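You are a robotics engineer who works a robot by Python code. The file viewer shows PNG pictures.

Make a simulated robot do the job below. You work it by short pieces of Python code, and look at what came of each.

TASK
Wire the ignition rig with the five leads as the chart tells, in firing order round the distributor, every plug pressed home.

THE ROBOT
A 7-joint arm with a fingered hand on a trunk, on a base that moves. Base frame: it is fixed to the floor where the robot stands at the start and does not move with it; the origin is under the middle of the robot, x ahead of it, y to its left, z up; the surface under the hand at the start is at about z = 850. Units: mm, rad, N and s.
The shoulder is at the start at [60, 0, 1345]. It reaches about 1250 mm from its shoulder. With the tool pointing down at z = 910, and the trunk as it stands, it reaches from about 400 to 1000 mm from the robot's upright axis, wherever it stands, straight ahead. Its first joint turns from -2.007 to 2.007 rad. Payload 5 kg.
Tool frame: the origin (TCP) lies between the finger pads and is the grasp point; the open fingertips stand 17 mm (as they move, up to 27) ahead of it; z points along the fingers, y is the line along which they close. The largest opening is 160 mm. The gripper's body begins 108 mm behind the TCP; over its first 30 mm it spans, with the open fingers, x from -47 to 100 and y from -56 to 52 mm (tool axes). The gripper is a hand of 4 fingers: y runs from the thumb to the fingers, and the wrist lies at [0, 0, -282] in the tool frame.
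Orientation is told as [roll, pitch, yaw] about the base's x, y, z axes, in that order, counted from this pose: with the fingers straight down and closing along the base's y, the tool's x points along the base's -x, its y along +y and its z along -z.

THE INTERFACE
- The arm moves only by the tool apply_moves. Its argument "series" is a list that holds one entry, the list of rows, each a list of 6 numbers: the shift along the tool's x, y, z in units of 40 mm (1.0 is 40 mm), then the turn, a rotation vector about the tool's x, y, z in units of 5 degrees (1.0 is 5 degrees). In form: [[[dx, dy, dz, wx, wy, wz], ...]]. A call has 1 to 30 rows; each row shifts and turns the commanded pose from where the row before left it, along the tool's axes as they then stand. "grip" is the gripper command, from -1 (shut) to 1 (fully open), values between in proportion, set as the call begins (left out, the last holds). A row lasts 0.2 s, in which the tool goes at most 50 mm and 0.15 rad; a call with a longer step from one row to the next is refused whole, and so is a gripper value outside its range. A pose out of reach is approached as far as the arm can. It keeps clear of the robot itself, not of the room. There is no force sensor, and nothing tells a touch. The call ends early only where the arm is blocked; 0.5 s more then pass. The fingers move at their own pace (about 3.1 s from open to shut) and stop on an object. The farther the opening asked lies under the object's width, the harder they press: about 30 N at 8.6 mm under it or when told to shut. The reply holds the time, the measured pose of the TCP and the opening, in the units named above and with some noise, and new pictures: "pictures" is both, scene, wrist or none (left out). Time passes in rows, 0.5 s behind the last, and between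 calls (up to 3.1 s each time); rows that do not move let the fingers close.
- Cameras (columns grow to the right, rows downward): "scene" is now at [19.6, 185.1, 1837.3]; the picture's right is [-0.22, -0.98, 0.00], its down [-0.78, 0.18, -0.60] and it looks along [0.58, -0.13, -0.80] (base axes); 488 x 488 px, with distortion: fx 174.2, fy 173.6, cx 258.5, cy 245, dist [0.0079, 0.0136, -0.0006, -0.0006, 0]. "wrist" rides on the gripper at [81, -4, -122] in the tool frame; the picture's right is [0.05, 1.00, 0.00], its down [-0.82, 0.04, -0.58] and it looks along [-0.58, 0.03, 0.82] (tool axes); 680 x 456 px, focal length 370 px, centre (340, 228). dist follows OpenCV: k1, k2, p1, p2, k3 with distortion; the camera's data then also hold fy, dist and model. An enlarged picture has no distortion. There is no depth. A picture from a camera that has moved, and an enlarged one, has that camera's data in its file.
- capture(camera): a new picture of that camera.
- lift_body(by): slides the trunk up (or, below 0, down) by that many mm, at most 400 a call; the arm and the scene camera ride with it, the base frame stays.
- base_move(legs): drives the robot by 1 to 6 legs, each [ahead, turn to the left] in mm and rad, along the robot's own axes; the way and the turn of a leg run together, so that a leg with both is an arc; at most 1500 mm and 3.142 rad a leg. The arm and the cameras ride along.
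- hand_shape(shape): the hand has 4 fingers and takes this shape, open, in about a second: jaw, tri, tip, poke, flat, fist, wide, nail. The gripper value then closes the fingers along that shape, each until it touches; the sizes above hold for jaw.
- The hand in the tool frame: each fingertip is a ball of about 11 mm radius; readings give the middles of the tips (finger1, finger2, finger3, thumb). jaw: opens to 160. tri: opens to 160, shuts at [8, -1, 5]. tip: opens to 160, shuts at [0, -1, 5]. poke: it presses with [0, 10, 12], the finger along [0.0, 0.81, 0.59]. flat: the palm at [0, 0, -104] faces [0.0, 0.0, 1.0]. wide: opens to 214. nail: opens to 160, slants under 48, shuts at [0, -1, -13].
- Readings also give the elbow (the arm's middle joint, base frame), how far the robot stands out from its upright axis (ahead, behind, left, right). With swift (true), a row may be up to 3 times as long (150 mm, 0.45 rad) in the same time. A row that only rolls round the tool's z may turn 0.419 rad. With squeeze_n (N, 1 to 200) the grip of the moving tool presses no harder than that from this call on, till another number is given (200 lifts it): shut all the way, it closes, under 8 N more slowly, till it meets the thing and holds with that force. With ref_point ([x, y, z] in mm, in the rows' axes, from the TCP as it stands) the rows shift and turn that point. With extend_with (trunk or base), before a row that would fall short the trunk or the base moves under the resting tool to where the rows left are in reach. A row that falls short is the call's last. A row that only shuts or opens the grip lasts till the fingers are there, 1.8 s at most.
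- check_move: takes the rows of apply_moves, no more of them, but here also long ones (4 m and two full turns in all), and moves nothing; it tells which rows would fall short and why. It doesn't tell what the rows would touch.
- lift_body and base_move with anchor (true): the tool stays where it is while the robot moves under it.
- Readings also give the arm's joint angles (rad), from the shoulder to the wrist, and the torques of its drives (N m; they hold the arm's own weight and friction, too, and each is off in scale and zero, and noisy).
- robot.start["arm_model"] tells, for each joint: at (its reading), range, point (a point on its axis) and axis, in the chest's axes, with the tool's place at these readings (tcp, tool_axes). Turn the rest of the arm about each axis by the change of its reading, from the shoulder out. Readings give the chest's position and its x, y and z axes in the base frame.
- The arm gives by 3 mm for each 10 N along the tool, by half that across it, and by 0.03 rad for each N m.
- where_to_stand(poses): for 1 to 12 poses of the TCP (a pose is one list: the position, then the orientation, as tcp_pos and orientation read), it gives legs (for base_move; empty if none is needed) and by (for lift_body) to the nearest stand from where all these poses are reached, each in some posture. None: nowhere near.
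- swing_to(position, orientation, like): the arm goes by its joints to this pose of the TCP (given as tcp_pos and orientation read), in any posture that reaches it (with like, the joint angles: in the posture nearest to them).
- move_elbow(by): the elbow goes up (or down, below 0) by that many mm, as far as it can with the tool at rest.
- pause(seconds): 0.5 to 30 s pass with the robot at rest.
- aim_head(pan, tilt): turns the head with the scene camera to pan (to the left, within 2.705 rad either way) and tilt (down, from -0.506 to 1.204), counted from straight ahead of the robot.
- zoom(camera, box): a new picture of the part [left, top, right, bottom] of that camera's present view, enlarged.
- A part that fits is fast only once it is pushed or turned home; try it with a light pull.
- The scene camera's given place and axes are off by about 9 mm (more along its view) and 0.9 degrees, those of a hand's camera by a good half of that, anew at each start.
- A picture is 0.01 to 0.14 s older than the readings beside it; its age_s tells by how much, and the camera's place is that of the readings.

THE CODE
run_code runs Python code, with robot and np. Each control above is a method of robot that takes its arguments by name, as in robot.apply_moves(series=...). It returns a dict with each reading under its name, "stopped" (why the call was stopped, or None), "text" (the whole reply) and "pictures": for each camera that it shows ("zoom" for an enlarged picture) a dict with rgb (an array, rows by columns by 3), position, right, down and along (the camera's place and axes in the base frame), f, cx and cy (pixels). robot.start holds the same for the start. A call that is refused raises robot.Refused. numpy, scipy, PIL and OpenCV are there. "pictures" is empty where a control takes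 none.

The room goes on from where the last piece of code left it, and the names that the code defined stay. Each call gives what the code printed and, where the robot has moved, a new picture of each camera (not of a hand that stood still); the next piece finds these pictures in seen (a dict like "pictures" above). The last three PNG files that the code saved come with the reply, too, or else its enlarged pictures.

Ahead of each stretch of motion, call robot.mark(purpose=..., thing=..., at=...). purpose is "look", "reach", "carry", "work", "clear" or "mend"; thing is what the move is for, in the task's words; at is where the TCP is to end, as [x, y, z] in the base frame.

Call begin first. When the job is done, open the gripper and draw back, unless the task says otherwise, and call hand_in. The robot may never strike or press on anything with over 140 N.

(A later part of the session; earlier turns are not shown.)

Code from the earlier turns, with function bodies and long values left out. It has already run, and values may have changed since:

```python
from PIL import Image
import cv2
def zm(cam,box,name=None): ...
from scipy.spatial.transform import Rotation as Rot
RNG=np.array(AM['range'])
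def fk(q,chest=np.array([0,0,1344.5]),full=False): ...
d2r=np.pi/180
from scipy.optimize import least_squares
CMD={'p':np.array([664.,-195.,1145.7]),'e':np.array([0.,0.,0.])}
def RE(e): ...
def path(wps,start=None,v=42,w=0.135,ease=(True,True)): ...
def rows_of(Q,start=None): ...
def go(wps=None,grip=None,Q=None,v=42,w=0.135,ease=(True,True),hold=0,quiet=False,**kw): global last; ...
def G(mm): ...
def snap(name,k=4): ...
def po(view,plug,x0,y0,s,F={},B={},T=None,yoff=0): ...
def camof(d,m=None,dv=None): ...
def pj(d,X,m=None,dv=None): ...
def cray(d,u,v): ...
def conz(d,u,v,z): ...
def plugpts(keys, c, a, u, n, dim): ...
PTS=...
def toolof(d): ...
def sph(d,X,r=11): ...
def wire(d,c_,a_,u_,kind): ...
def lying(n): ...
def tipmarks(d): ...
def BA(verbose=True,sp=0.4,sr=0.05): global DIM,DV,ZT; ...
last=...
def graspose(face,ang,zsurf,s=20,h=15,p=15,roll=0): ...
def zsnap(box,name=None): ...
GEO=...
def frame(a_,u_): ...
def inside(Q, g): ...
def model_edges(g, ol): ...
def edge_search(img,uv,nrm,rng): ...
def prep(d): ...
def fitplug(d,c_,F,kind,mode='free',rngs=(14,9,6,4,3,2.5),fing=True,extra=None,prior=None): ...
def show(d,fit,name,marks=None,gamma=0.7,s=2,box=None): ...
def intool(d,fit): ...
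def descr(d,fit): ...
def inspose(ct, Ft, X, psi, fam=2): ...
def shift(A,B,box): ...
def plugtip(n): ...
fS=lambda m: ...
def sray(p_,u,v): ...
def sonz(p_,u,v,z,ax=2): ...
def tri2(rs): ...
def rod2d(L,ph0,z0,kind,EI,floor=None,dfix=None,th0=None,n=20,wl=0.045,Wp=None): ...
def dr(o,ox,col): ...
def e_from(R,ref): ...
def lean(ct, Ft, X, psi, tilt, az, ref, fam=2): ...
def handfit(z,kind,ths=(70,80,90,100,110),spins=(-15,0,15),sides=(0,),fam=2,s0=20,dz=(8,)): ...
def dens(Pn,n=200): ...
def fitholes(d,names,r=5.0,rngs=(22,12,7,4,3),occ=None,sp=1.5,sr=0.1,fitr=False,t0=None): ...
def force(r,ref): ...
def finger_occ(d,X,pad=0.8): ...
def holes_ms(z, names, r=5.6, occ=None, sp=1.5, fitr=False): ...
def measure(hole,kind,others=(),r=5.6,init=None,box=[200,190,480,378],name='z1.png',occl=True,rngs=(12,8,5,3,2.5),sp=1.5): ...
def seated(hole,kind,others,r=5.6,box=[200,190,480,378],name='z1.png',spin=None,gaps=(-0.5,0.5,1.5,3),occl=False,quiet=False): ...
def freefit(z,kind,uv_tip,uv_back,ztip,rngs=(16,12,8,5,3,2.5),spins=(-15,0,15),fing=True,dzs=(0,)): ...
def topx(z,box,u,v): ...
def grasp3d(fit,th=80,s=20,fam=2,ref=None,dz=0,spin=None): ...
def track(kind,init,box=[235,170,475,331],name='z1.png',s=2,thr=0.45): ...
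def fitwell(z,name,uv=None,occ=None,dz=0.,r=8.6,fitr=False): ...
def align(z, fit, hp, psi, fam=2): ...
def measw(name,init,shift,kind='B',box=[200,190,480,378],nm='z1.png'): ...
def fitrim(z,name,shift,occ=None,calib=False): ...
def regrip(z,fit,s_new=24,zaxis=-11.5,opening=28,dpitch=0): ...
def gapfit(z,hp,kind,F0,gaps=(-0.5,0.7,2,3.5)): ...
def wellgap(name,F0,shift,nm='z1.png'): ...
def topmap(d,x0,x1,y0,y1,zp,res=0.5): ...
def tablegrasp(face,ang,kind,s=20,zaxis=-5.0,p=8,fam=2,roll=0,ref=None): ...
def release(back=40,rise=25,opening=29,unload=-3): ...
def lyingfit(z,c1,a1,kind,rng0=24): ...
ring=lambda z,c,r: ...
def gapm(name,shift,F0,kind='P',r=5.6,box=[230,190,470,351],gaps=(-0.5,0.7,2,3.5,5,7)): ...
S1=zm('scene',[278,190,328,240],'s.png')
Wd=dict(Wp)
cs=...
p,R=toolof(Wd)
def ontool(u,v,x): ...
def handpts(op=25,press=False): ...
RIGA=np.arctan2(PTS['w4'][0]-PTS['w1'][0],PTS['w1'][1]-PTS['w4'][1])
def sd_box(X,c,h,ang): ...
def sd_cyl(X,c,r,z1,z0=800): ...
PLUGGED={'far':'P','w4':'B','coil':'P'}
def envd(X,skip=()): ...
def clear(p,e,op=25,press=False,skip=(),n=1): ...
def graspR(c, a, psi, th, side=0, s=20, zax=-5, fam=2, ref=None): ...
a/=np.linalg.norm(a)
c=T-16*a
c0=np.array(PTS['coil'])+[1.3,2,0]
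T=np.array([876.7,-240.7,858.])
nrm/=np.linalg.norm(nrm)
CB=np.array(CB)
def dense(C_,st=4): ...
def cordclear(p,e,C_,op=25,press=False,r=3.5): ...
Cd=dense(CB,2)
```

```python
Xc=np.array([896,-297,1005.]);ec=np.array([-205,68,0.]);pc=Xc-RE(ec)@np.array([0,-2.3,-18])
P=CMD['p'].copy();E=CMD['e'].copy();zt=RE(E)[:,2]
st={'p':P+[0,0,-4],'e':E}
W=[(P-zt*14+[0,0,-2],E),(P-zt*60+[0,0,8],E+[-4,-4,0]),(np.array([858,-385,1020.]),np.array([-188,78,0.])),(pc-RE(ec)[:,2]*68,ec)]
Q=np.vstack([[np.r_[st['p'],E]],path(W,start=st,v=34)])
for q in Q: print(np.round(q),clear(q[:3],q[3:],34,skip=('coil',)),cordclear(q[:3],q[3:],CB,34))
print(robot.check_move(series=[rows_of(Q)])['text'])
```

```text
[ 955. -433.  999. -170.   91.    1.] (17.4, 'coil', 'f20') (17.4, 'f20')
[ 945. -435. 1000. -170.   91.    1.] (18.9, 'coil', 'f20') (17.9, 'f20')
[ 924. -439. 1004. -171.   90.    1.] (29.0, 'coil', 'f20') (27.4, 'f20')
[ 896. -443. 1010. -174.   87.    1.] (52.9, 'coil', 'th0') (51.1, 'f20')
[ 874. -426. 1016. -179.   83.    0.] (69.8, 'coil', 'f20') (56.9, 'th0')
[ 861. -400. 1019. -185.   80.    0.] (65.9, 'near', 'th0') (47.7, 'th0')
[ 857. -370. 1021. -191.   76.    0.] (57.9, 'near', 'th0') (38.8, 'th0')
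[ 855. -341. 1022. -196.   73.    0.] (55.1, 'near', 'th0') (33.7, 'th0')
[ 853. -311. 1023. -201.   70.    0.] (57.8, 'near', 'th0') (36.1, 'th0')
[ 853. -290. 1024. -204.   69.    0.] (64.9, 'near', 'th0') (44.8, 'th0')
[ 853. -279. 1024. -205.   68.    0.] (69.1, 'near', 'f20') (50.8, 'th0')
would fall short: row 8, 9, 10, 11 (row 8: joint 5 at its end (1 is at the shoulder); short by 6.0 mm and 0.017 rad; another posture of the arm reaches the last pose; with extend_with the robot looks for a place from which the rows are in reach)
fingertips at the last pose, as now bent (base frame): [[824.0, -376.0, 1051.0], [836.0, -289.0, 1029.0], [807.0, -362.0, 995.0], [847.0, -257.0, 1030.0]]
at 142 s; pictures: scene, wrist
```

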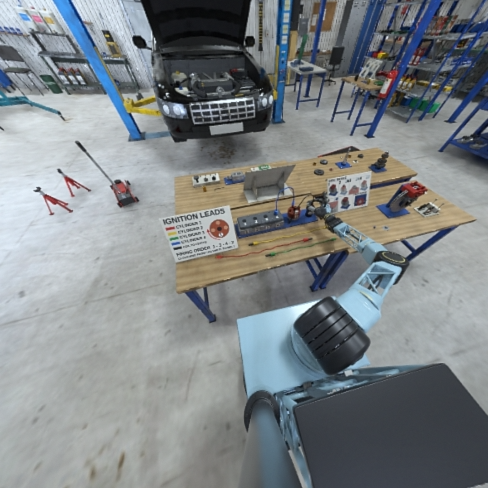

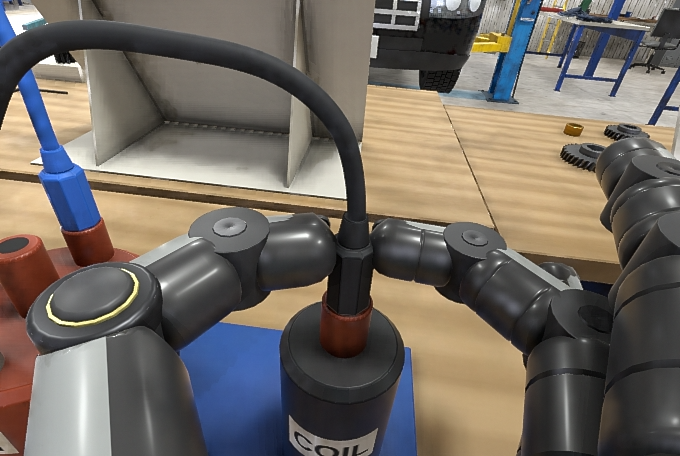

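```python
def tail():
    e2=np.array([-222,62,0.]);p2=np.array([837,-328,1018.])-RE(e2)@np.array([0,-2.3,-18])
    e3=np.array([-225,53,0.]);p3=np.array([815,-300,885.])
    e4=np.array([-195,88,0.]);p4=np.array([932,-297,1020.])
    return [(pc,ec),(p2,e2),(p3,e3),(np.array([840,-300,1000.]),np.array([-215,70,0.])),(p4,e4)]
for e_a,e_b in [((-174,87),(-188,78)),((-172,82),(-182,70)),((-171,78),(-180,66)),((-171,75),(-177,60)),((-173,80),(-186,72)),((-178,91),(-200,92))]:
    W=[(P-zt*14+[0,0,-2],E),(P-zt*60+[0,0,8],np.r_[e_a,0.]),(np.array([858,-385,1020.]),np.r_[e_b,0.]),(pc-RE(ec)[:,2]*68,ec)]
    Q=np.vstack([[np.r_[st['p'],E]],path(W,start=st,v=34)])
    Qt=path(tail(),start={'p':Q[-1][:3],'e':Q[-1][3:]},v=60,w=0.2,ease=(False,False))
    print(e_a,e_b,len(Q),len(Qt),robot.check_move(series=[rows_of(np.vstack([Q,Qt])[:30])])['text'][:150])
```

```text
(-174, 87) (-188, 78) 11 10 would fall short: row 8, 9, 10, 11, 12, 13, 14, 15, 16, 17, 18, 19, 20 (row 8: joint 5 at its end (1 is at the shoulder); short by 6.0 mm and 0.017 ra
(-172, 82) (-182, 70) 11 10 would fall short: row 9, 10, 11, 12, 13, 14, 15, 16, 17, 18, 19, 20, 21 (row 9: joint 5 at its end (1 is at the shoulder); short by 22.0 mm and 0.087 
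(-171, 78) (-180, 66) 11 10 would fall short: row 9, 10, 11, 12, 13, 14, 15, 16, 17, 18, 19, 20, 21 (row 9: joint 5 at its end (1 is at the shoulder); short by 18.0 mm and 0.07 r
(-171, 75) (-177, 60) 12 10 would fall short: row 10 (row 10: the arm would meet the robot's body; short by 12.0 mm and 0.07 rad; another posture of the arm reaches the last pose
(-173, 80) (-186, 72) 11 10 would fall short: row 9, 10, 11, 12, 13, 14, 15, 16, 17, 18, 19, 20, 21 (row 9: joint 5 at its end (1 is at the shoulder); short by 33.0 mm and 0.105 
(-178, 91) (-200, 92) 12 10 would fall short: row 10, 11, 12, 13, 14, 15, 16, 17, 18, 19, 20, 21 (row 10: joint 5, 7 at its end (1 is at the shoulder); short by 8.0 mm and 0.052
at 142 s; pictures: scene, wrist
```

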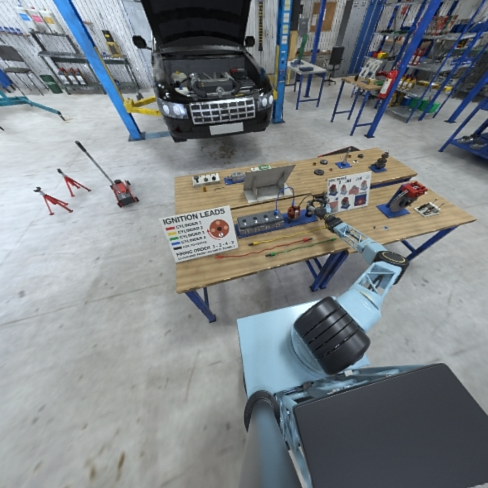

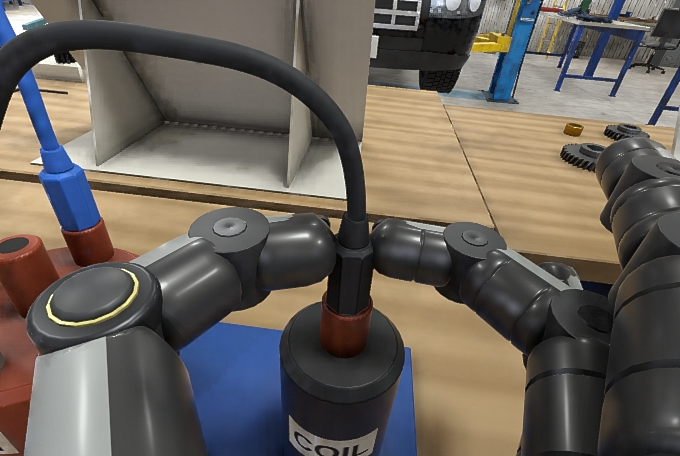

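```python
chest=np.array(last['chest position']);qn=np.array(last['joint angles'])
def ik2(p,R,q0,w=0.3,w3=0.0):
    def f(q):
        a,b=fk(q,chest)
        return np.r_[(a-p),300*Rot.from_matrix(b@R.T).as_rotvec(),w*(q-q0),w3*q[2]]
    s=least_squares(f,np.clip(q0,RNG[:,0]+1e-3,RNG[:,1]-1e-3),bounds=(RNG[:,0],RNG[:,1]))
    return s.x,np.linalg.norm(s.fun[:6])
pb=P-zt*70+[0,0,10];qb,_=ik2(pb,RE(E),qn);print('back',qb)
ps=pc-RE(ec)[:,2]*68
for q0 in ([0.3,0.7,0,2.2,0,-0.9,0],[0.6,0.7,0.4,2.2,1.5,0.9,-1.5],[0.2,0.7,-0.2,2.2,0.5,0.9,-0.5],[0.0,0.7,-0.5,2.2,0,0.9,0]):
    qs,er=ik2(ps,RE(ec),np.array(q0,float));el=fk(qs,chest,True)[2][3];print(np.round(qs,2),round(er,2),'elbow',np.round(el))
    for f in np.linspace(0,1,6):
        p_,R_=fk(qb+(qs-qb)*f,chest);e_=e_from(R_,ec);print('   ',np.round(p_),np.round(e_),clear(p_,e_,34),cordclear(p_,e_,CB,34))
```

```text
back [ 1.4   1.88  1.25  1.32  0.93  0.42 -1.21]
[ 0.73  1.13  0.53  1.93  0.14 -1.06  1.04] 0.0 elbow [ 423. -297. 1530.]
    [ 886. -445. 1012.] [-170.   91.    1.] (52.1, 'plug_coil', 'f20') (58.9, 'f20')
    [ 900. -320.  932.] [-165.   68.   -8.] (-14.9, 'coilb', 'sp300') (2.4, 'th0')
    [ 875. -267.  876.] [-173.   49.   -8.] (-16.5, 'bench', 'sp-300') (22.0, 'th0')
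    [ 852. -267.  870.] [-186.   43.   -1.] (-2.2, 'bench', 'sp-300') (38.6, 'th0')
    [ 847. -282.  923.] [-198.   51.    4.] (28.7, 'engine', 'th1') (26.5, 'th0')
    [ 853. -279. 1024.] [-205.   68.    0.] (69.1, 'near', 'f20') (50.8, 'th0')
[-0.45  2.7  -2.26  1.91  2.86  0.99  1.43] 20.23 elbow [289.  73. 908.]
    [ 886. -445. 1012.] [-170.   91.    1.] (52.1, 'plug_coil', 'f20') (58.9, 'f20')
    [639.  20. 580.] [-177.   42.  -55.] (-389.1, 'bench', 'sp-300') (362.0, 'cam0')
    [111.  33. 409.] [-233.  -34.  -24.] (-507.1, 'bench', 'sp300') (713.9, 'palm2')
    [ -96. -402.  524.] [-235.  -16.   28.] (-345.2, 'bench', 'th0') (722.2, 'palm2')
    [ 320. -695.  802.] [-246.   41.   31.] (-74.6, 'bench', 'th0') (493.2, 'palm2')
    [ 856. -274. 1025.] [-208.   68.    1.] (68.9, 'plug_w4', 'th1') (52.1, 'th0')
[-0.45  2.71 -2.26  1.91  2.86  0.99  1.43] 20.23 elbow [288.  73. 908.]
    [ 886. -445. 1012.] [-170.   91.    1.] (52.1, 'plug_coil', 'f20') (58.9, 'f20')
    [639.  20. 580.] [-177.   42.  -55.] (-389.1, 'bench', 'sp-300') (362.1, 'cam0')
    [111.  33. 409.] [-233.  -34.  -24.] (-507.1, 'bench', 'sp300') (714.0, 'palm2')
    [ -96. -402.  524.] [-235.  -16.   28.] (-345.1, 'bench', 'th0') (722.2, 'palm2')
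    [ 320. -695.  802.] [-246.   41.   31.] (-74.5, 'bench', 'th0') (493.2, 'palm2')
    [ 856. -274. 1025.] [-208.   68.    1.] (68.9, 'plug_w4', 'th1') (52.1, 'th0')
[ 0.42  1.03  0.15  1.93  0.16 -1.01  1.4 ] 0.0 elbow [ 474. -179. 1570.]
    [ 886. -445. 1012.] [-170.   91.    1.] (52.1, 'plug_coil', 'f20') (58.9, 'f20')
    [ 894. -276.  894.] [-163.   64.  -11.] (-22.6, 'dist', 'f20') (-1.1, 'th0')
    [ 848. -218.  813.] [-173.   41.  -10.] (-78.8, 'bench', 'sp-300') (31.1, 'cam0')
    [ 817. -239.  807.] [-186.   35.    1.] (-56.9, 'bench', 'sp-300') (56.1, 'cam0')
    [ 825. -276.  884.] [-199.   48.    7.] (26.3, 'bench', 'th0') (48.7, 'th0')
    [ 853. -279. 1024.] [-205.   68.    0.] (69.1, 'near', 'f20') (50.8, 'th0')
at 142 s; pictures: none, as the robot has not moved
```

```python
def variant(e_a,e_b,pb_,e_c=None,pc_=None):
    W=[(P-zt*14+[0,0,-2],E),(P-zt*60+[0,0,8],np.r_[e_a,0.]),(np.array(pb_,float),np.r_[e_b,0.])]+([(np.array(pc_,float),np.r_[e_c,0.])] if e_c else [])+[(pc-RE(ec)[:,2]*68,ec)]
    Q=np.vstack([[np.r_[st['p'],E]],path(W,start=st,v=34)])
    Qt=path(tail(),start={'p':Q[-1][:3],'e':Q[-1][3:]},v=60,w=0.2,ease=(False,False))
    print(e_a,e_b,pb_,e_c,len(Q),len(Qt),robot.check_move(series=[rows_of(np.vstack([Q,Qt])[:30])])['text'][:150].split('\n')[0]);return Q
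for a_ in [((-171,75),(-177,58),(858,-385,1020)),((-171,75),(-175,54),(858,-385,1020)),((-170,72),(-173,52),(858,-385,1020)),((-171,75),(-177,55),(862,-385,1005)),((-171,75),(-177,58),(858,-385,1020),(-190,56),(852,-320,1024)),((-171,75),(-175,54),(858,-385,1020),(-188,54),(852,-320,1024)),((-170,72),(-172,50),(865,-395,1015),(-186,52),(852,-320,1024))]:
    variant(*a_)
```

```text
(-171, 75) (-177, 58) (858, -385, 1020) None 13 10 would fall short: row 11 (row 11: the arm would meet the robot's body; short by 17.0 mm and 0.105 rad; another posture of the arm reaches the last pos
(-171, 75) (-175, 54) (858, -385, 1020) None 14 10 every row is in reach
(-170, 72) (-173, 52) (858, -385, 1020) None 14 10 every row is in reach
(-171, 75) (-177, 55) (862, -385, 1005) None 13 10 would fall short: row 11 (row 11: the arm would meet the robot's body; short by 10.0 mm and 0.07 rad; another posture of the arm reaches the last pose
(-171, 75) (-177, 58) (858, -385, 1020) (-190, 56) 13 10 would fall short: row 11 (row 11: the arm would meet the robot's body; short by 8.0 mm and 0.07 rad; another posture of the arm reaches the last pose;
(-171, 75) (-175, 54) (858, -385, 1020) (-188, 54) 14 10 every row is in reach
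(-170, 72) (-172, 50) (865, -395, 1015) (-186, 52) 15 10 every row is in reach
at 142 s; pictures: scene, wrist
```

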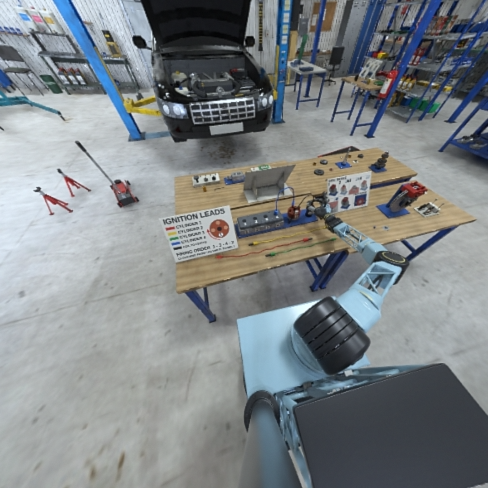

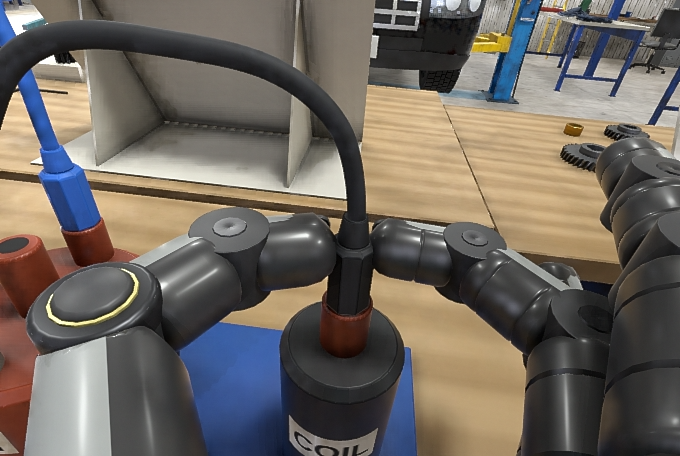

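```python
ec=np.array([-205,56,0.]);pc=Xc-RE(ec)@np.array([0,-2.3,-18])
Q=variant((-170,72),(-174,53),(858,-390,1025))
print([ (clear(q[:3],q[3:],34,skip=('coil',))[0],cordclear(q[:3],q[3:],CB,34)[0]) for q in Q], clear(pc,ec,34,n=2))
c=robot.check_move(series=[rows_of(Q)])
if 'every row' in c['text']:
    robot.mark(purpose='clear',thing='black lead plug in the coil',at=[float(x) for x in Q[3][:3]])
    r=go(Q=np.vstack([Q[:1],Q[:1],Q[1:3]]),grip=G(34),quiet=True) if False else None
    robot.mark(purpose='reach',thing='black lead, free end',at=[float(x) for x in Q[-1][:3]])
    r=go(Q=np.vstack([Q[:1],Q[:1],Q[1:]]),grip=G(34))
    Wd=snap('blk_free');Image.fromarray(cv2.resize(Wd['rgb'],None,fx=0.5,fy=0.5,interpolation=cv2.INTER_AREA)).save('w.png')
```

```text
(-170, 72) (-174, 53) (858, -390, 1025) None 13 10 every row is in reach
[(17.4, 17.4), (19.3, 18.2), (30.0, 28.1), (41.6, 38.6), (53.2, 48.9), (64.6, 58.4), (76.8, 58.7), (77.7, 50.2), (67.9, 39.9), (66.0, 39.2), (68.9, 43.4), (73.0, 48.7), (74.8, 52.1)] [(17.7, 'centre', 'th0'), (22.9, 'left', 'th0')]
rows 14 t 145.2 tcp [857.2, -282.8, 1034.8] err [-0.26 -1.23  1.84] rot [0.2  0.12 0.06] w 34.6 
 q [1.208, 1.698, 1.349, 1.887, 0.391, -1.124, -0.098] tq [1.09, -41.74, 14.76, 2.69, -1.2, 0.1, -0.28] 
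 tips [1.1, 28.1, -12.2] [-0.1, -30.0, -14.8] chest [0.3, -0.8, 1350.4]
at 145 s; pictures: scene, wrist, w.png
```

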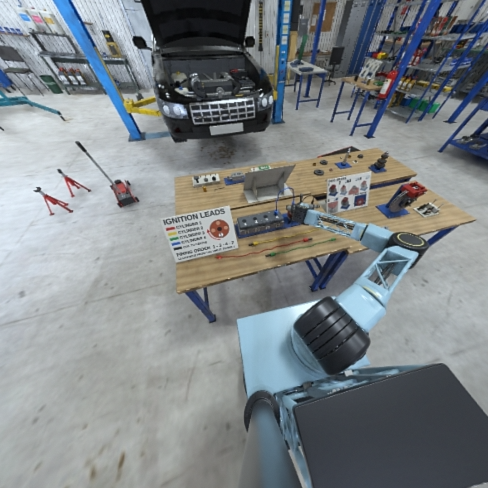

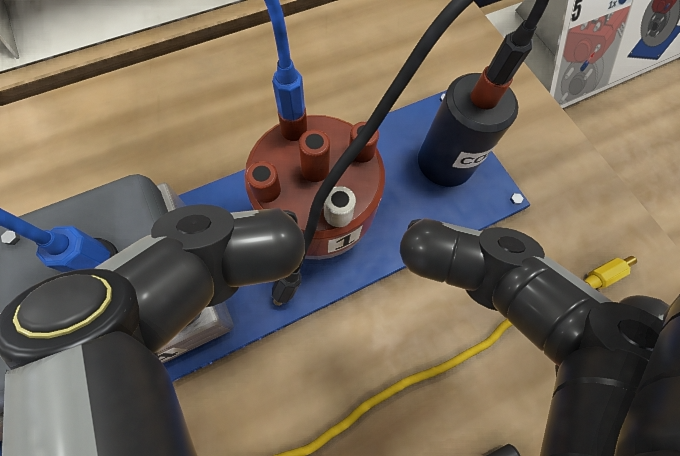

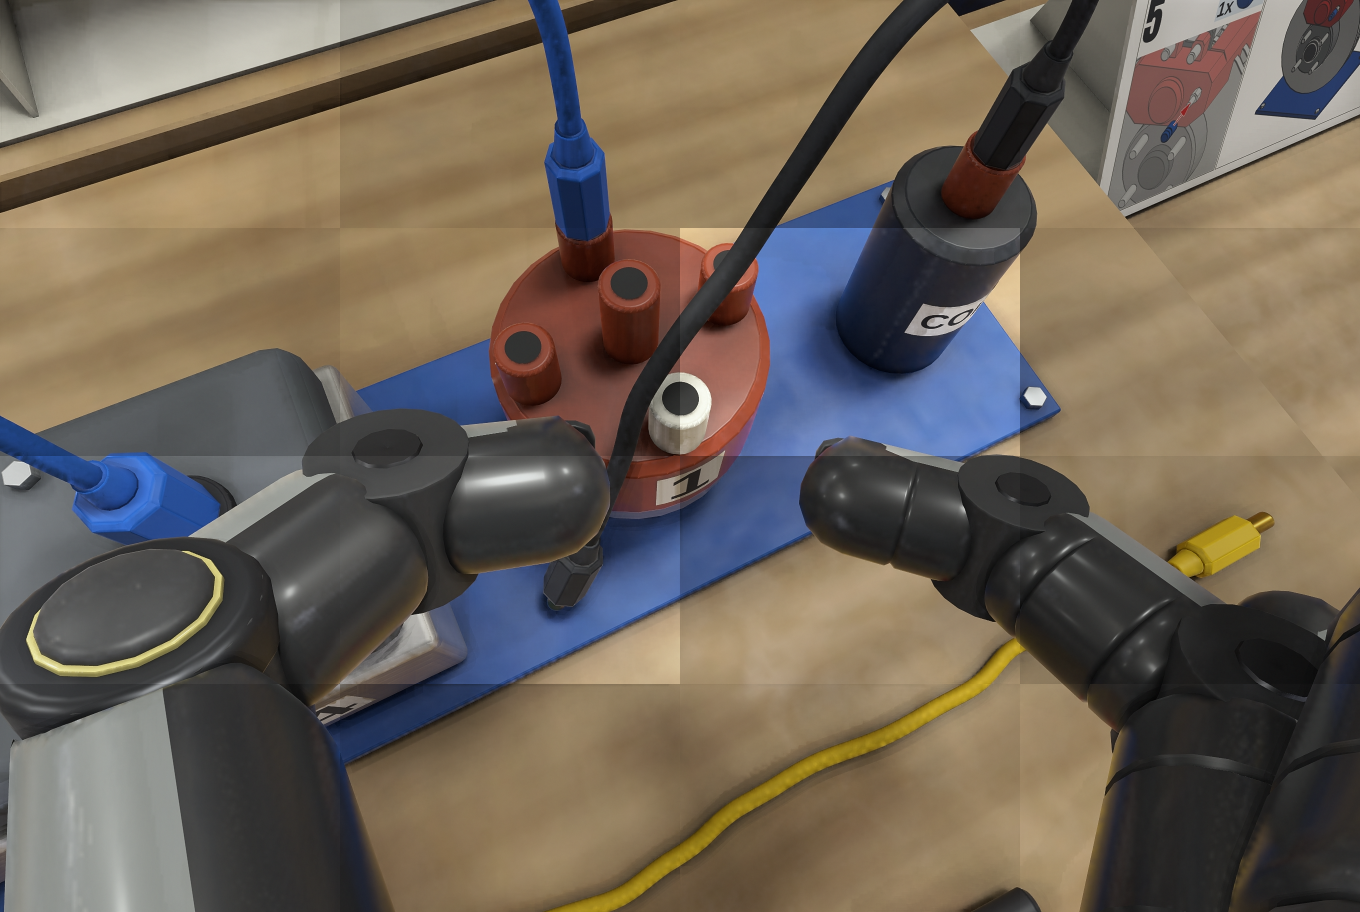

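```python
cw=np.array([(925,5),(860,85),(800,175),(745,255),(690,325),(650,375),(630,420),(618,470),(603,520)])*2
cs2=np.array([(580,116),(535,143),(495,190),(455,245),(410,300),(365,350),(335,395),(305,465),(275,530),(258,560),(243,580)])/2
tt=np.linspace(0,len(cs2)-1,600);csd=np.c_[np.interp(tt,np.arange(len(cs2)),cs2[:,0]),np.interp(tt,np.arange(len(cs2)),cs2[:,1])]
CB2=[]
for u,v in cw:
    res=[tri2([cray(Wd,u,v),sray(S1,*q)]) for q in csd];i=np.argmin([r_[1][0] for r_ in res]);print((u,v),res[i],csd[i]*2);CB2.append(res[i][0])
print('tip',tri2([cray(Wd,556*2,610*2),sray(S1,197/2,673/2)]),'back',tri2([cray(Wd,578*2,565*2),sray(S1,243/2,578/2)]))
print(np.round(pj(Wd,CB)/2))
print('block corner',conz(Wd,440*2,655*2,905),conz(Wd,465*2,655*2,858),'plate corner',conz(Wd,1060*2,410*2,858),conz(Wd,345*2,760*2,858))
print('yellow',[np.round(conz(Wd,u*2,v*2,853.5)) for u,v in [(600,905),(700,840),(800,775),(900,725),(1000,660)]])
```

```text
(np.int64(1850), np.int64(10)) (array([ 931.62, -367.46, 1055.73]), [0.0, 0.0]) [545.44 136.73]
(np.int64(1720), np.int64(170)) (array([ 927.05, -352.4 , 1043.01]), [0.1, 0.1]) [504.88 178.39]
(np.int64(1600), np.int64(350)) (array([ 922.  , -338.04, 1024.38]), [0.0, 0.0]) [463.48 233.34]
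(np.int64(1490), np.int64(510)) (array([ 915.8 , -322.14, 1007.27]), [0.0, 0.0]) [420.97 286.59]
(np.int64(1380), np.int64(650)) (array([ 911.35, -305.28,  988.71]), [0.0, 0.0]) [374.39 339.57]
(np.int64(1300), np.int64(750)) (array([ 924.04, -298.44,  938.94]), [0.0, 0.0]) [324.68 419.07]
(np.int64(1260), np.int64(840)) (array([ 939.87, -295.6 ,  867.35]), [0.0, 0.0]) [277.1  525.44]
(np.int64(1236), np.int64(940)) (array([ 910.75, -279.32,  894.11]), [0.0, 0.0]) [273.07 533.41]
(np.int64(1206), np.int64(1040)) (array([ 890.64, -265.79,  905.66]), [0.0, 0.0]) [262.   552.94]
tip (array([ 873.4 , -237.39,  863.05]), [1.5, 1.5]) back (array([ 877.2 , -251.98,  908.57]), [0.9, 0.9])
[[1076.   27.]
 [1104.  -34.]
 [1106.  -73.]
 [1070.  -76.]
 [1004.  -40.]
 [ 930.   23.]
 [ 859.  119.]
 [ 794.  214.]
 [ 732.  299.]
 [ 676.  370.]
 [ 645.  421.]
 [ 625.  476.]
 [ 608.  519.]
 [ 597.  540.]]
block corner [ 867.47 -196.27  905.  ] [ 872.59 -195.66  858.  ] plate corner [ 870.84 -487.77  858.  ] [ 852.88 -141.39  858.  ]
yellow [array([ 767., -213.,  854.]), array([ 772., -256.,  854.]), array([ 777., -302.,  854.]), array([ 777., -349.,  854.]), array([ 783., -401.,  854.])]
at 145 s; pictures: none, as the robot has not moved
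```

```python
from scipy.ndimage import map_coordinates
def cordwidth(d,pts,half=60):
    g=d['rgb'].astype(np.float32);out=[]
    for i in range(len(pts)):
        t=pts[min(i+1,len(pts)-1)]-pts[max(i-1,0)];t=t/np.linalg.norm(t);n=np.array([-t[1],t[0]]);s=np.arange(-half,half,0.5)
        prof=np.mean([np.stack([map_coordinates(g[...,k],[(pts[i][1]+t[1]*j+n[1]*s),(pts[i][0]+t[0]*j+n[0]*s)],order=1) for k in range(3)],1) for j in (-2,0,2)],0)
        gr=np.linalg.norm(np.gradient(prof,axis=0),axis=1);m=len(s)//2;i0=np.argmax(gr[:m-16]);i1=m+16+np.argmax(gr[m+16:])
        a_=cray(d,*(pts[i]+n*s[i0]));b_=cray(d,*(pts[i]+n*s[i1]));ang=np.arccos(a_[1]@b_[1]);x=(a_[1]+b_[1]);x/=np.linalg.norm(x);out.append((a_[0],x,ang))
    return out
for dia in (6.5,7.0):
    print(dia,[np.round(o+x*dia/ang) for o,x,ang in cordwidth(Wd,cw.astype(float),50)])
print(camof(Wd)[0])
# the same gauge on the cord just above the seated coil plug and on the lying yellow cord
print([round(ang*np.linalg.norm(o-np.array([942,-435,1022])),2) for o,x,ang in cordwidth(Wd,np.array([(1062,45),(1072,25),(1080,8)])*2.,40)])
print([round(ang*(853.5-o[2])/x[2],2) for o,x,ang in cordwidth(Wd,np.array([(700,840),(750,803),(800,775),(850,748),(900,725)])*2.,32)])
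```

```text
6.5 [array([ 987., -424.,  999.]), array([ 919., -344., 1053.]), array([ 917., -332., 1033.]), array([ 911., -318., 1016.]), array([ 905., -301., 1002.]), array([ 901., -289.,  988.]), array([ 877., -275., 1019.]), array([ 890., -273.,  955.]), array([ 970., -280.,  622.])]
7.0 [array([1000., -437.,  985.]), array([ 927., -351., 1044.]), array([ 925., -339., 1022.]), array([ 919., -323., 1004.]), array([ 912., -305.,  989.]), array([ 907., -292.,  974.]), array([ 882., -277., 1008.]), array([ 896., -275.,  939.]), array([ 982., -282.,  579.])]
[ 815.71 -252.57 1172.93]
[np.float64(6.47), np.float64(6.59), np.float64(6.64)]
[np.float64(6.24), np.float64(6.23), np.float64(6.48), np.float64(6.54), np.float64(6.44)]
at 145 s; pictures: none, as the robot has not moved
```

```python
CB=np.array([(942,-436,1021),(941,-431,1043),(937,-417,1059),(932,-395,1067),(926,-370,1064),(921,-346,1049),(918,-333,1031),(912,-319,1013),(906,-302,998),(901,-289,984),(891,-273,952),(885,-263,923),(882,-257,905)],float)
Xc=np.array([910,-313,1008.]);pc=Xc-RE(ec)@np.array([0,-2.3,-20])
Q=path([(pc-RE(ec)[:,2]*42,ec),(pc,ec)],v=26)
for q in Q: print(np.round(q),clear(q[:3],q[3:],34,n=2),cordclear(q[:3],q[3:],CB,34))
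print(clear(pc,ec,0,True,n=3))
```

```text
[ 863. -286. 1032. -205.   56.    0.] [(70.5, 'near', 'th0'), (76.2, 'left', 'th0')] (57.9, 'th0')
[ 874. -295. 1028. -205.   56.    0.] [(61.0, 'near', 'th0'), (64.5, 'centre', 'th0')] (45.1, 'th0')
[ 891. -307. 1021. -205.   56.    0.] [(45.9, 'centre', 'th0'), (48.9, 'near', 'th0')] (26.9, 'th0')
[ 908. -315. 1011. -205.   56.    0.] [(27.9, 'centre', 'th0'), (38.0, 'near', 'th0')] (11.9, 'th0')
[ 919. -320. 1002. -205.   56.    0.] [(16.1, 'centre', 'th0'), (27.8, 'plug_far', 'th0')] (7.3, 'th0')
[ 924. -322.  997. -205.   56.    0.] [(10.9, 'centre', 'th0'), (21.1, 'plug_far', 'th0')] (8.3, 'th0')
[(11.2, 'centre', 'th0'), (22.6, 'plug_far', 'th0'), (24.9, 'left', 'th0')]
at 145 s; pictures: none, as the robot has not moved
```

```python
Xc=np.array([913,-320,1015.]);pc=Xc-RE(ec)@np.array([0,-2.3,-19])
print(clear(pc,ec,34,n=2),cordclear(pc,ec,CB,34))
robot.mark(purpose='reach',thing='black lead, cord near the free end',at=[float(x) for x in pc])
r=go([(pc-RE(ec)[:,2]*42,ec),(pc,ec)],v=26,quiet=True)
p=robot.capture(camera='wrist')['pictures']['wrist'];Image.fromarray(p['rgb']).save('w.png')
```

```text
[(18.5, 'centre', 'th0'), (21.0, 'plug_far', 'th0')] (8.8, 'th0')
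at 147 s; pictures: scene, wrist, w.png
```

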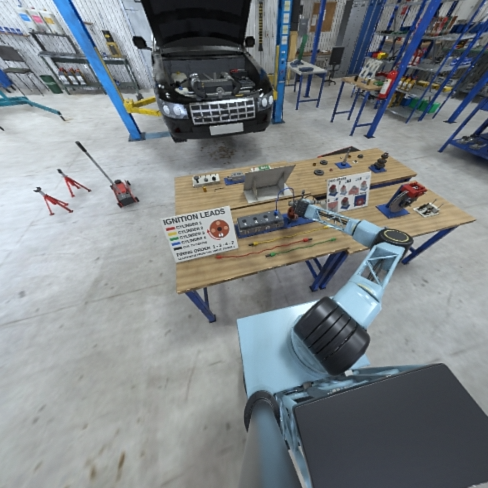

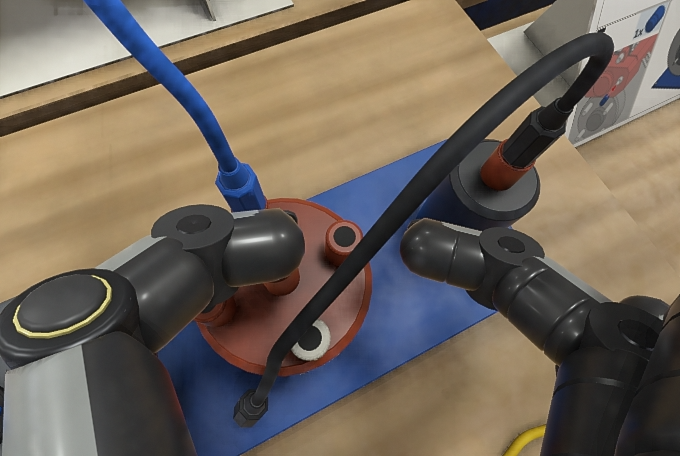

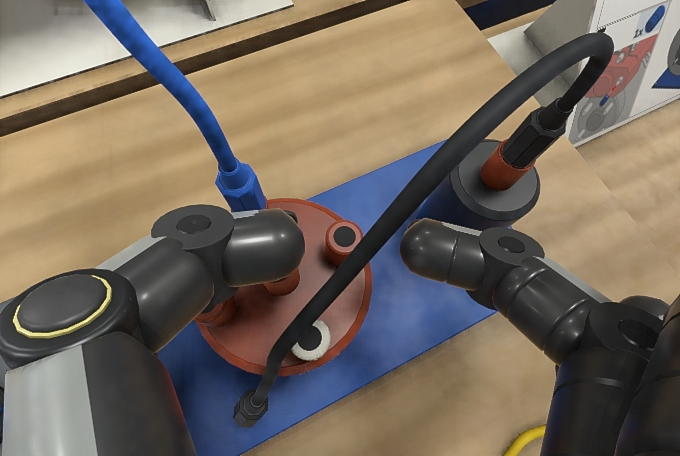

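```python
P=CMD['p'].copy();E=CMD['e'].copy()
e2=np.array([-212,58,0.]);p2=np.array([845,-345,1030.])-RE(e2)@np.array([0,-2.3,-24])
robot.mark(purpose='carry',thing='black lead, free end',at=[float(x) for x in p2])
Q=np.vstack([[np.r_[P,E]]*2,path([(P+[-14,0,20],E),(P+[-45,-8,28],(E+e2)/2),(p2,e2)],v=18)])
print(len(Q),robot.check_move(series=[rows_of(Q)])['text'][:60])
r=go(Q=Q,grip=G(0.5),squeeze_n=8)
zm('scene',[265,185,335,255],'s.png')
```

```text
10 every row is in reach
fingertips at the last pose, as now be
rows 10 t 150.8 tcp [860.5, -357.7, 1015.8] err [-0.54  0.04 -1.48] rot [ 0.04  0.13 -0.11] w 0.0 
 q [1.234, 1.723, 1.335, 1.796, 0.328, -1.121, -0.052] tq [-0.59, -44.39, 14.99, 2.92, -1.23, -0.11, -0.28] 
 tips [-0.4, 6.8, -9.3] [-0.6, -10.0, -12.9] chest [0.2, -0.1, 1348.7]
at 152 s; pictures: scene, wrist, s.png
```

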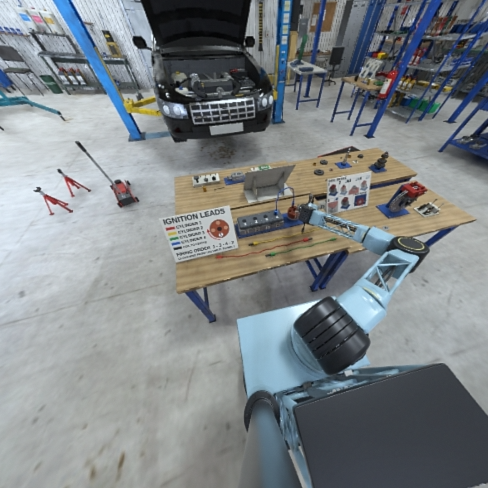

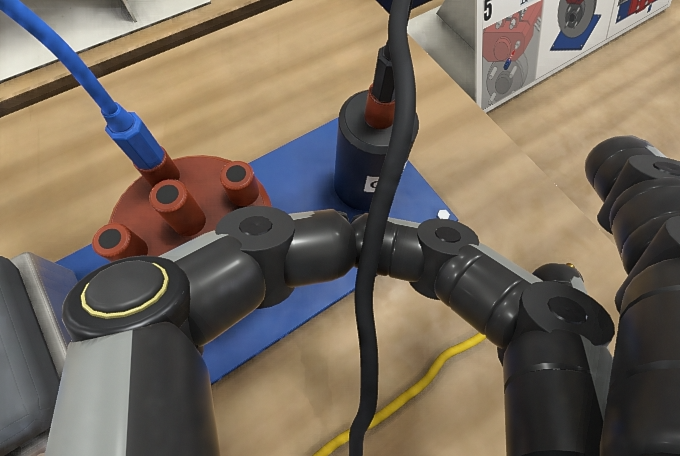

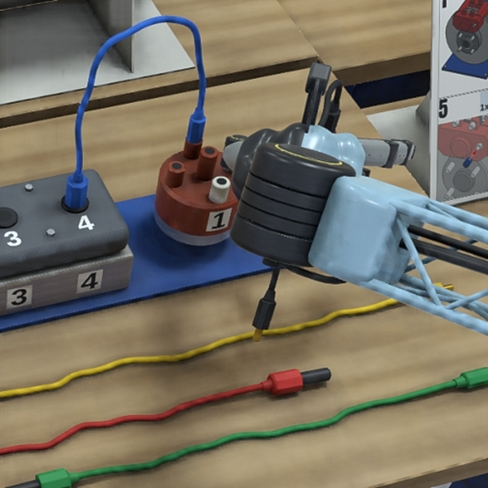

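```python
Wd=snap('blk_free2');S1=zm('scene',[278,200,328,250])
cw=np.array([(398,10),(401,50),(406,100),(397,155),(383,205),(371,255),(365,300),(366,350),(368,395),(360,425),(356,450)],float)*4
CBn=np.array([o+x*6.55/ang for o,x,ang in cordwidth(Wd,cw,75)]);print(np.round(CBn))
a=cv2.resize(S1['rgb'],None,fx=2,fy=2,interpolation=cv2.INTER_CUBIC);Image.fromarray((255*(a/255.)**0.7).astype(np.uint8)).save('s.png')
```

```text
[[ 891. -385. 1082.]
 [ 875. -373. 1086.]
 [ 875. -382. 1064.]
 [ 862. -371. 1059.]
 [ 854. -361. 1048.]
 [ 844. -352. 1036.]
 [ 834. -345. 1023.]
 [ 818. -339. 1013.]
 [ 805. -332. 1002.]
 [ 797. -324.  990.]
 [ 784. -318.  952.]]
at 162 s; pictures: s.png
```

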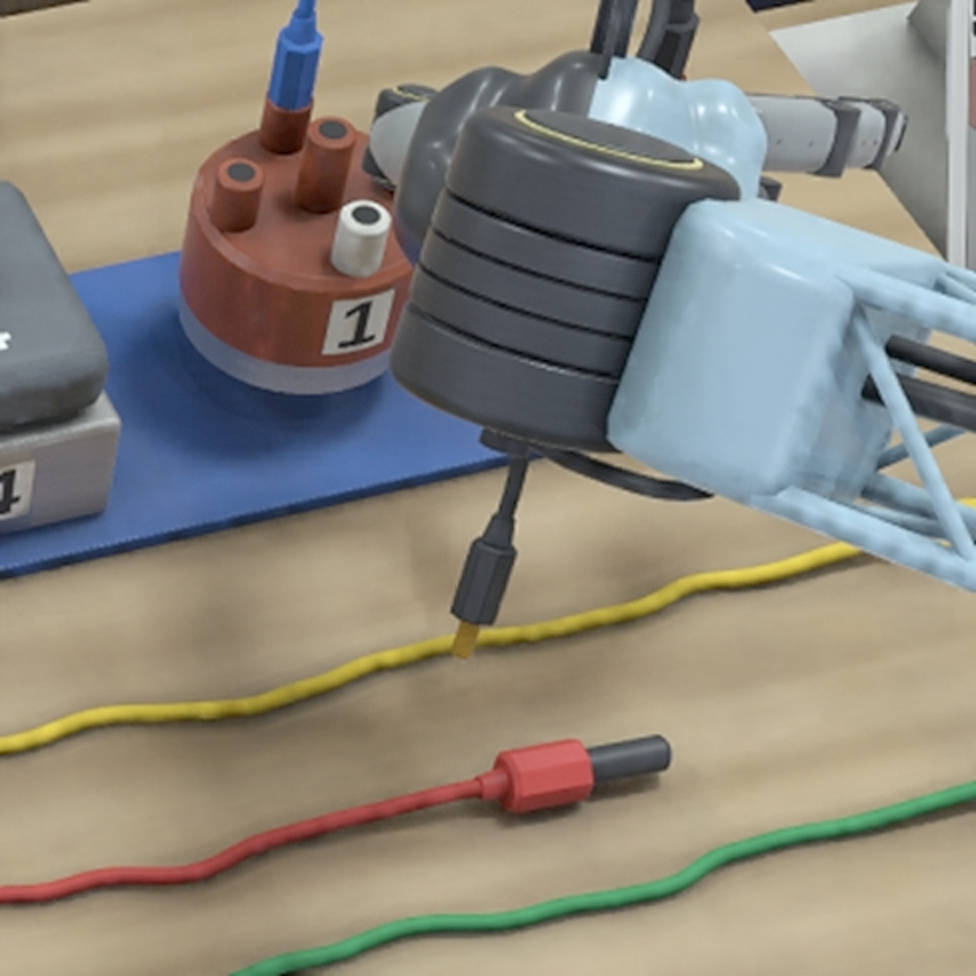

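```python
for zt_ in (850,870,885,900): print(zt_,np.round(sonz(S1,462/2,655/2,zt_)))
P=CMD['p'].copy();E=CMD['e'].copy()
r=go([(P+[8,4,-28],E)],v=14,quiet=True)
Wd=dict(robot.capture(camera='wrist')['pictures']['wrist']);Image.fromarray(Wd['rgb']).save('w.png');S1=zm('scene',[278,200,328,250])
a=cv2.resize(S1['rgb'],None,fx=2,fy=2,interpolation=cv2.INTER_CUBIC);Image.fromarray((255*(a/255.)**0.7).astype(np.uint8)).save('s.png')
```

```text
850 [ 771. -314.  850.]
870 [ 756. -304.  870.]
885 [ 745. -296.  885.]
900 [ 733. -289.  900.]
at 167 s; pictures: scene, wrist, w.png, s.png
```

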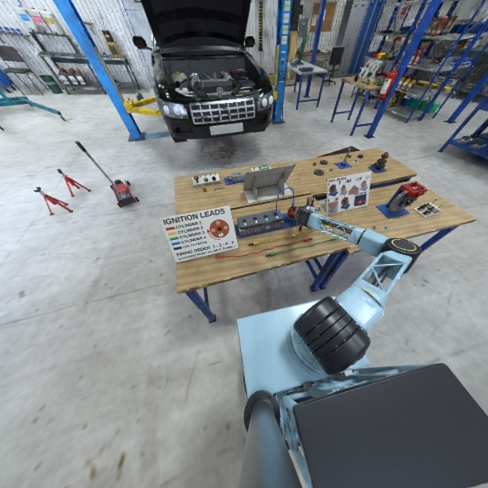

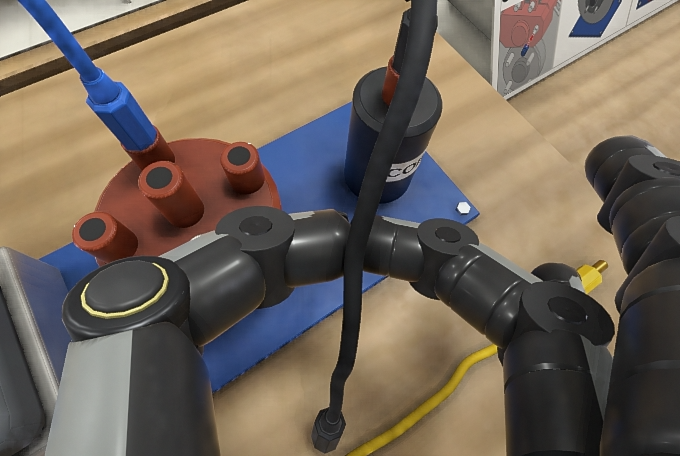

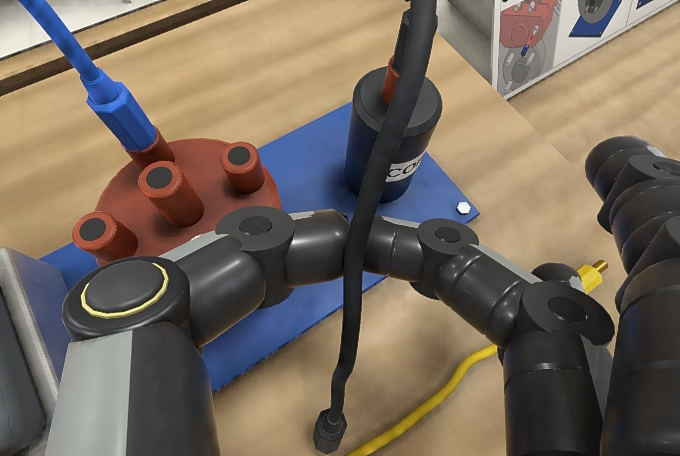

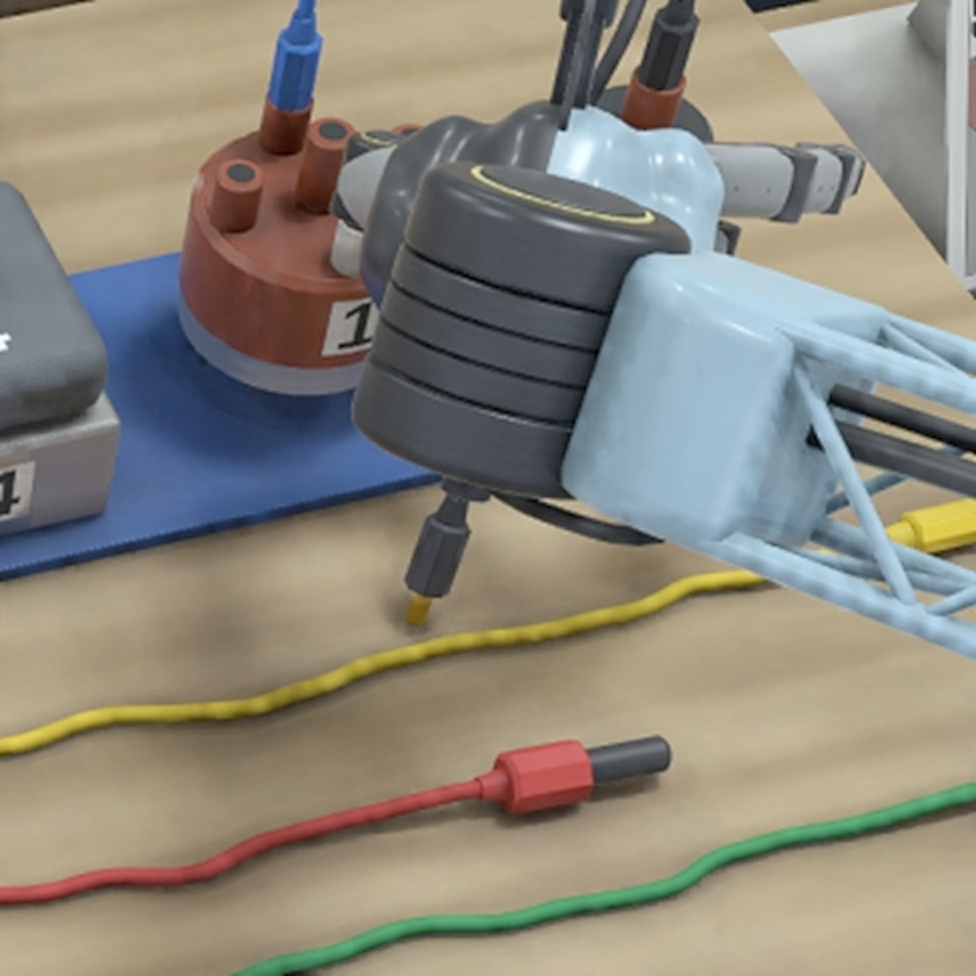

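```python
Wd=snap('blk_free3')
T=sonz(S1,416/2,622/2,851.5);Bk,er=tri2([cray(Wd,330*4,420*4),sray(S1,447/2,527/2)]);print(T,Bk,er,np.linalg.norm(T-Bk))
cw=np.array([(424,10),(420,50),(405,100),(385,155),(365,205),(354,255),(351,300),(348,350),(339,380),(335,405)],float)*4
CBn=np.array([o+x*6.55/ang for o,x,ang in cordwidth(Wd,cw,75)]);print(np.round(CBn))
a=(T-Bk)/np.linalg.norm(T-Bk);print('az',np.degrees(np.arctan2(a[1],a[0])),'el',np.degrees(np.arcsin(a[2])));c=T-16*a
for psi in (-45,-35,-25):
    for side in (0,-8):
        p_,e_=graspR(c,a,psi,78,side,s=21);print(psi,side,np.round(p_),np.round(e_),clear(p_,e_,27,n=3),clear(p_,e_,5,True))
```

```text
[ 790.62 -302.18  851.5 ] [ 804.77 -310.85  889.48] [2.0, 2.0] 41.44976534134609
[[ 885. -376. 1066.]
 [ 881. -374. 1059.]
 [ 874. -367. 1051.]
 [ 869. -359. 1039.]
 [ 863. -352. 1024.]
 [ 849. -337. 1033.]
 [ 844. -337.  998.]
 [ 831. -329.  978.]
 [ 823. -322.  950.]
 [ 813. -316.  916.]]
az 148.52006341312062 el -66.40136948644826
-45 0 [ 805. -315.  883.] [-222.   55.    4.] [(15.6, 'bench', 'sp-300'), (30.5, 'plate', 'th0'), (45.0, 'dist', 'th0')] (2.4, 'bench', 'sp-300')
-45 -8 [ 805. -315.  883.] [-217.   54.   11.] [(21.8, 'bench', 'th0'), (29.0, 'plate', 'th0'), (48.6, 'block', 'th1')] (14.2, 'bench', 'sp-300')
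-35 0 [ 805. -314.  883.] [-214.   54.    1.] [(8.3, 'bench', 'sp-300'), (36.9, 'plate', 'th0'), (51.9, 'dist', 'th0')] (-3.3, 'bench', 'sp-300')
-35 -8 [ 805. -314.  883.] [-209.   54.    8.] [(23.0, 'bench', 'sp-300'), (35.8, 'plate', 'th0'), (55.7, 'dist', 'th0')] (8.2, 'bench', 'sp-300')
-25 0 [ 806. -314.  882.] [-207.   54.   -2.] [(0.9, 'bench', 'sp-300'), (43.6, 'plate', 'th0'), (58.3, 'dist', 'th0')] (-9.1, 'bench', 'sp-300')
-25 -8 [ 806. -314.  883.] [-202.   54.    4.] [(15.4, 'bench', 'sp-300'), (42.9, 'plate', 'th0'), (61.0, 'dist', 'th0')] (2.3, 'bench', 'sp-300')
at 177 s; pictures: 583_zoom.png, 584_zoom.png, 585_zoom.png
```

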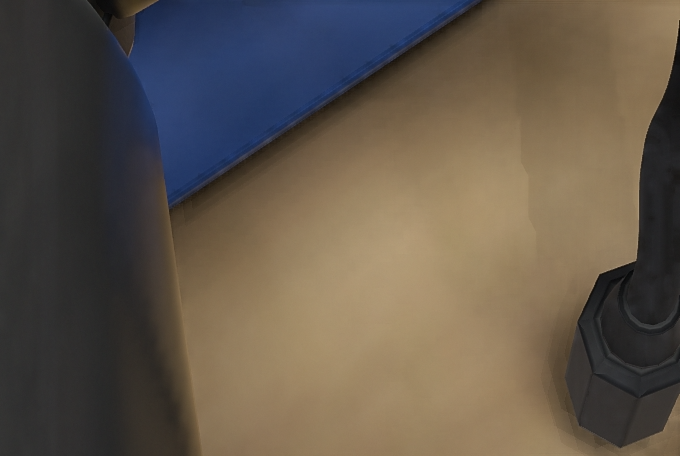

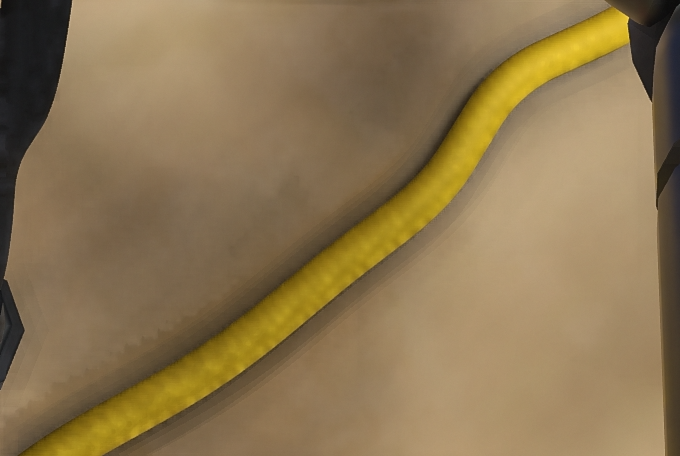

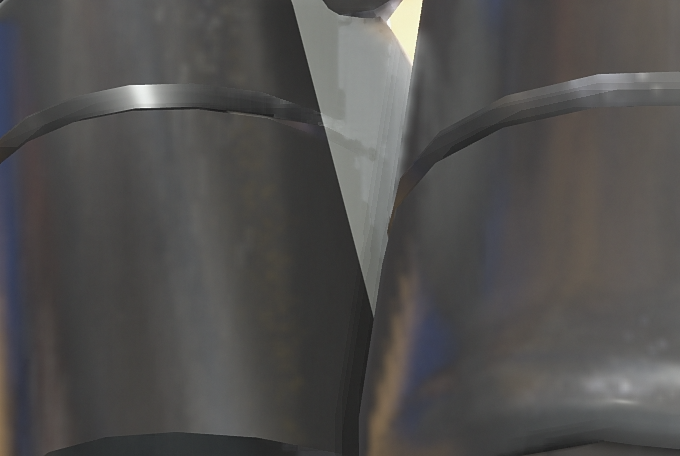

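```python
CB=np.array([(942,-436,1021),(935,-428,1045),(915,-405,1068),(885,-376,1064),(869,-359,1039),(858,-348,1018),(844,-337,998),(831,-329,978),(823,-322,950),(813,-316,916),(805,-311,890)],float)
pg,eg=graspR(c,a,-35,78,-8,s=21);P=CMD['p'].copy();E=CMD['e'].copy()
W=[(P-RE(E)[:,2]*22+[-8,6,-12],E),(pg-RE(eg)[:,2]*42+[12,-8,35],(E+eg)/2),(pg-RE(eg)[:,2]*36,eg)]
Q=np.vstack([[np.r_[P,E]],path(W,v=28)])
print([cordclear(q[:3],q[3:],CB,32) for q in Q],robot.check_move(series=[rows_of(Q)])['text'][:40])
robot.mark(purpose='reach',thing='black lead, plug for the centre tower',at=[float(x) for x in pg])
r=go(Q=Q,grip=G(30))
box=[250,230,450,364];z=zsnap(box);show(z,None,'z1.png',s=1)
```

```text
[(15.9, 'f20'), (13.1, 'f20'), (11.3, 'f20'), (17.2, 'f20'), (27.6, 'f20'), (36.3, 'f20'), (38.6, 'f20'), (36.6, 'f20'), (34.6, 'f20')] every row is in reach
fingertips at the 
rows 9 t 182.5 tcp [782.0, -299.1, 906.1] err [ 0.53 -1.66  2.36] rot [ 0.31 -0.08 -0.03] w 29.9 
 q [1.248, 1.81, 1.166, 1.911, 0.199, -1.248, -0.033] tq [-0.78, -39.9, 13.64, 4.43, -1.33, -0.37, -0.24] 
 tips [-0.7, 25.6, -11.7] [0.0, -28.4, -14.0] chest [-0.1, 0.8, 1350.5]
at 182 s; pictures: scene, wrist, z1.png
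```

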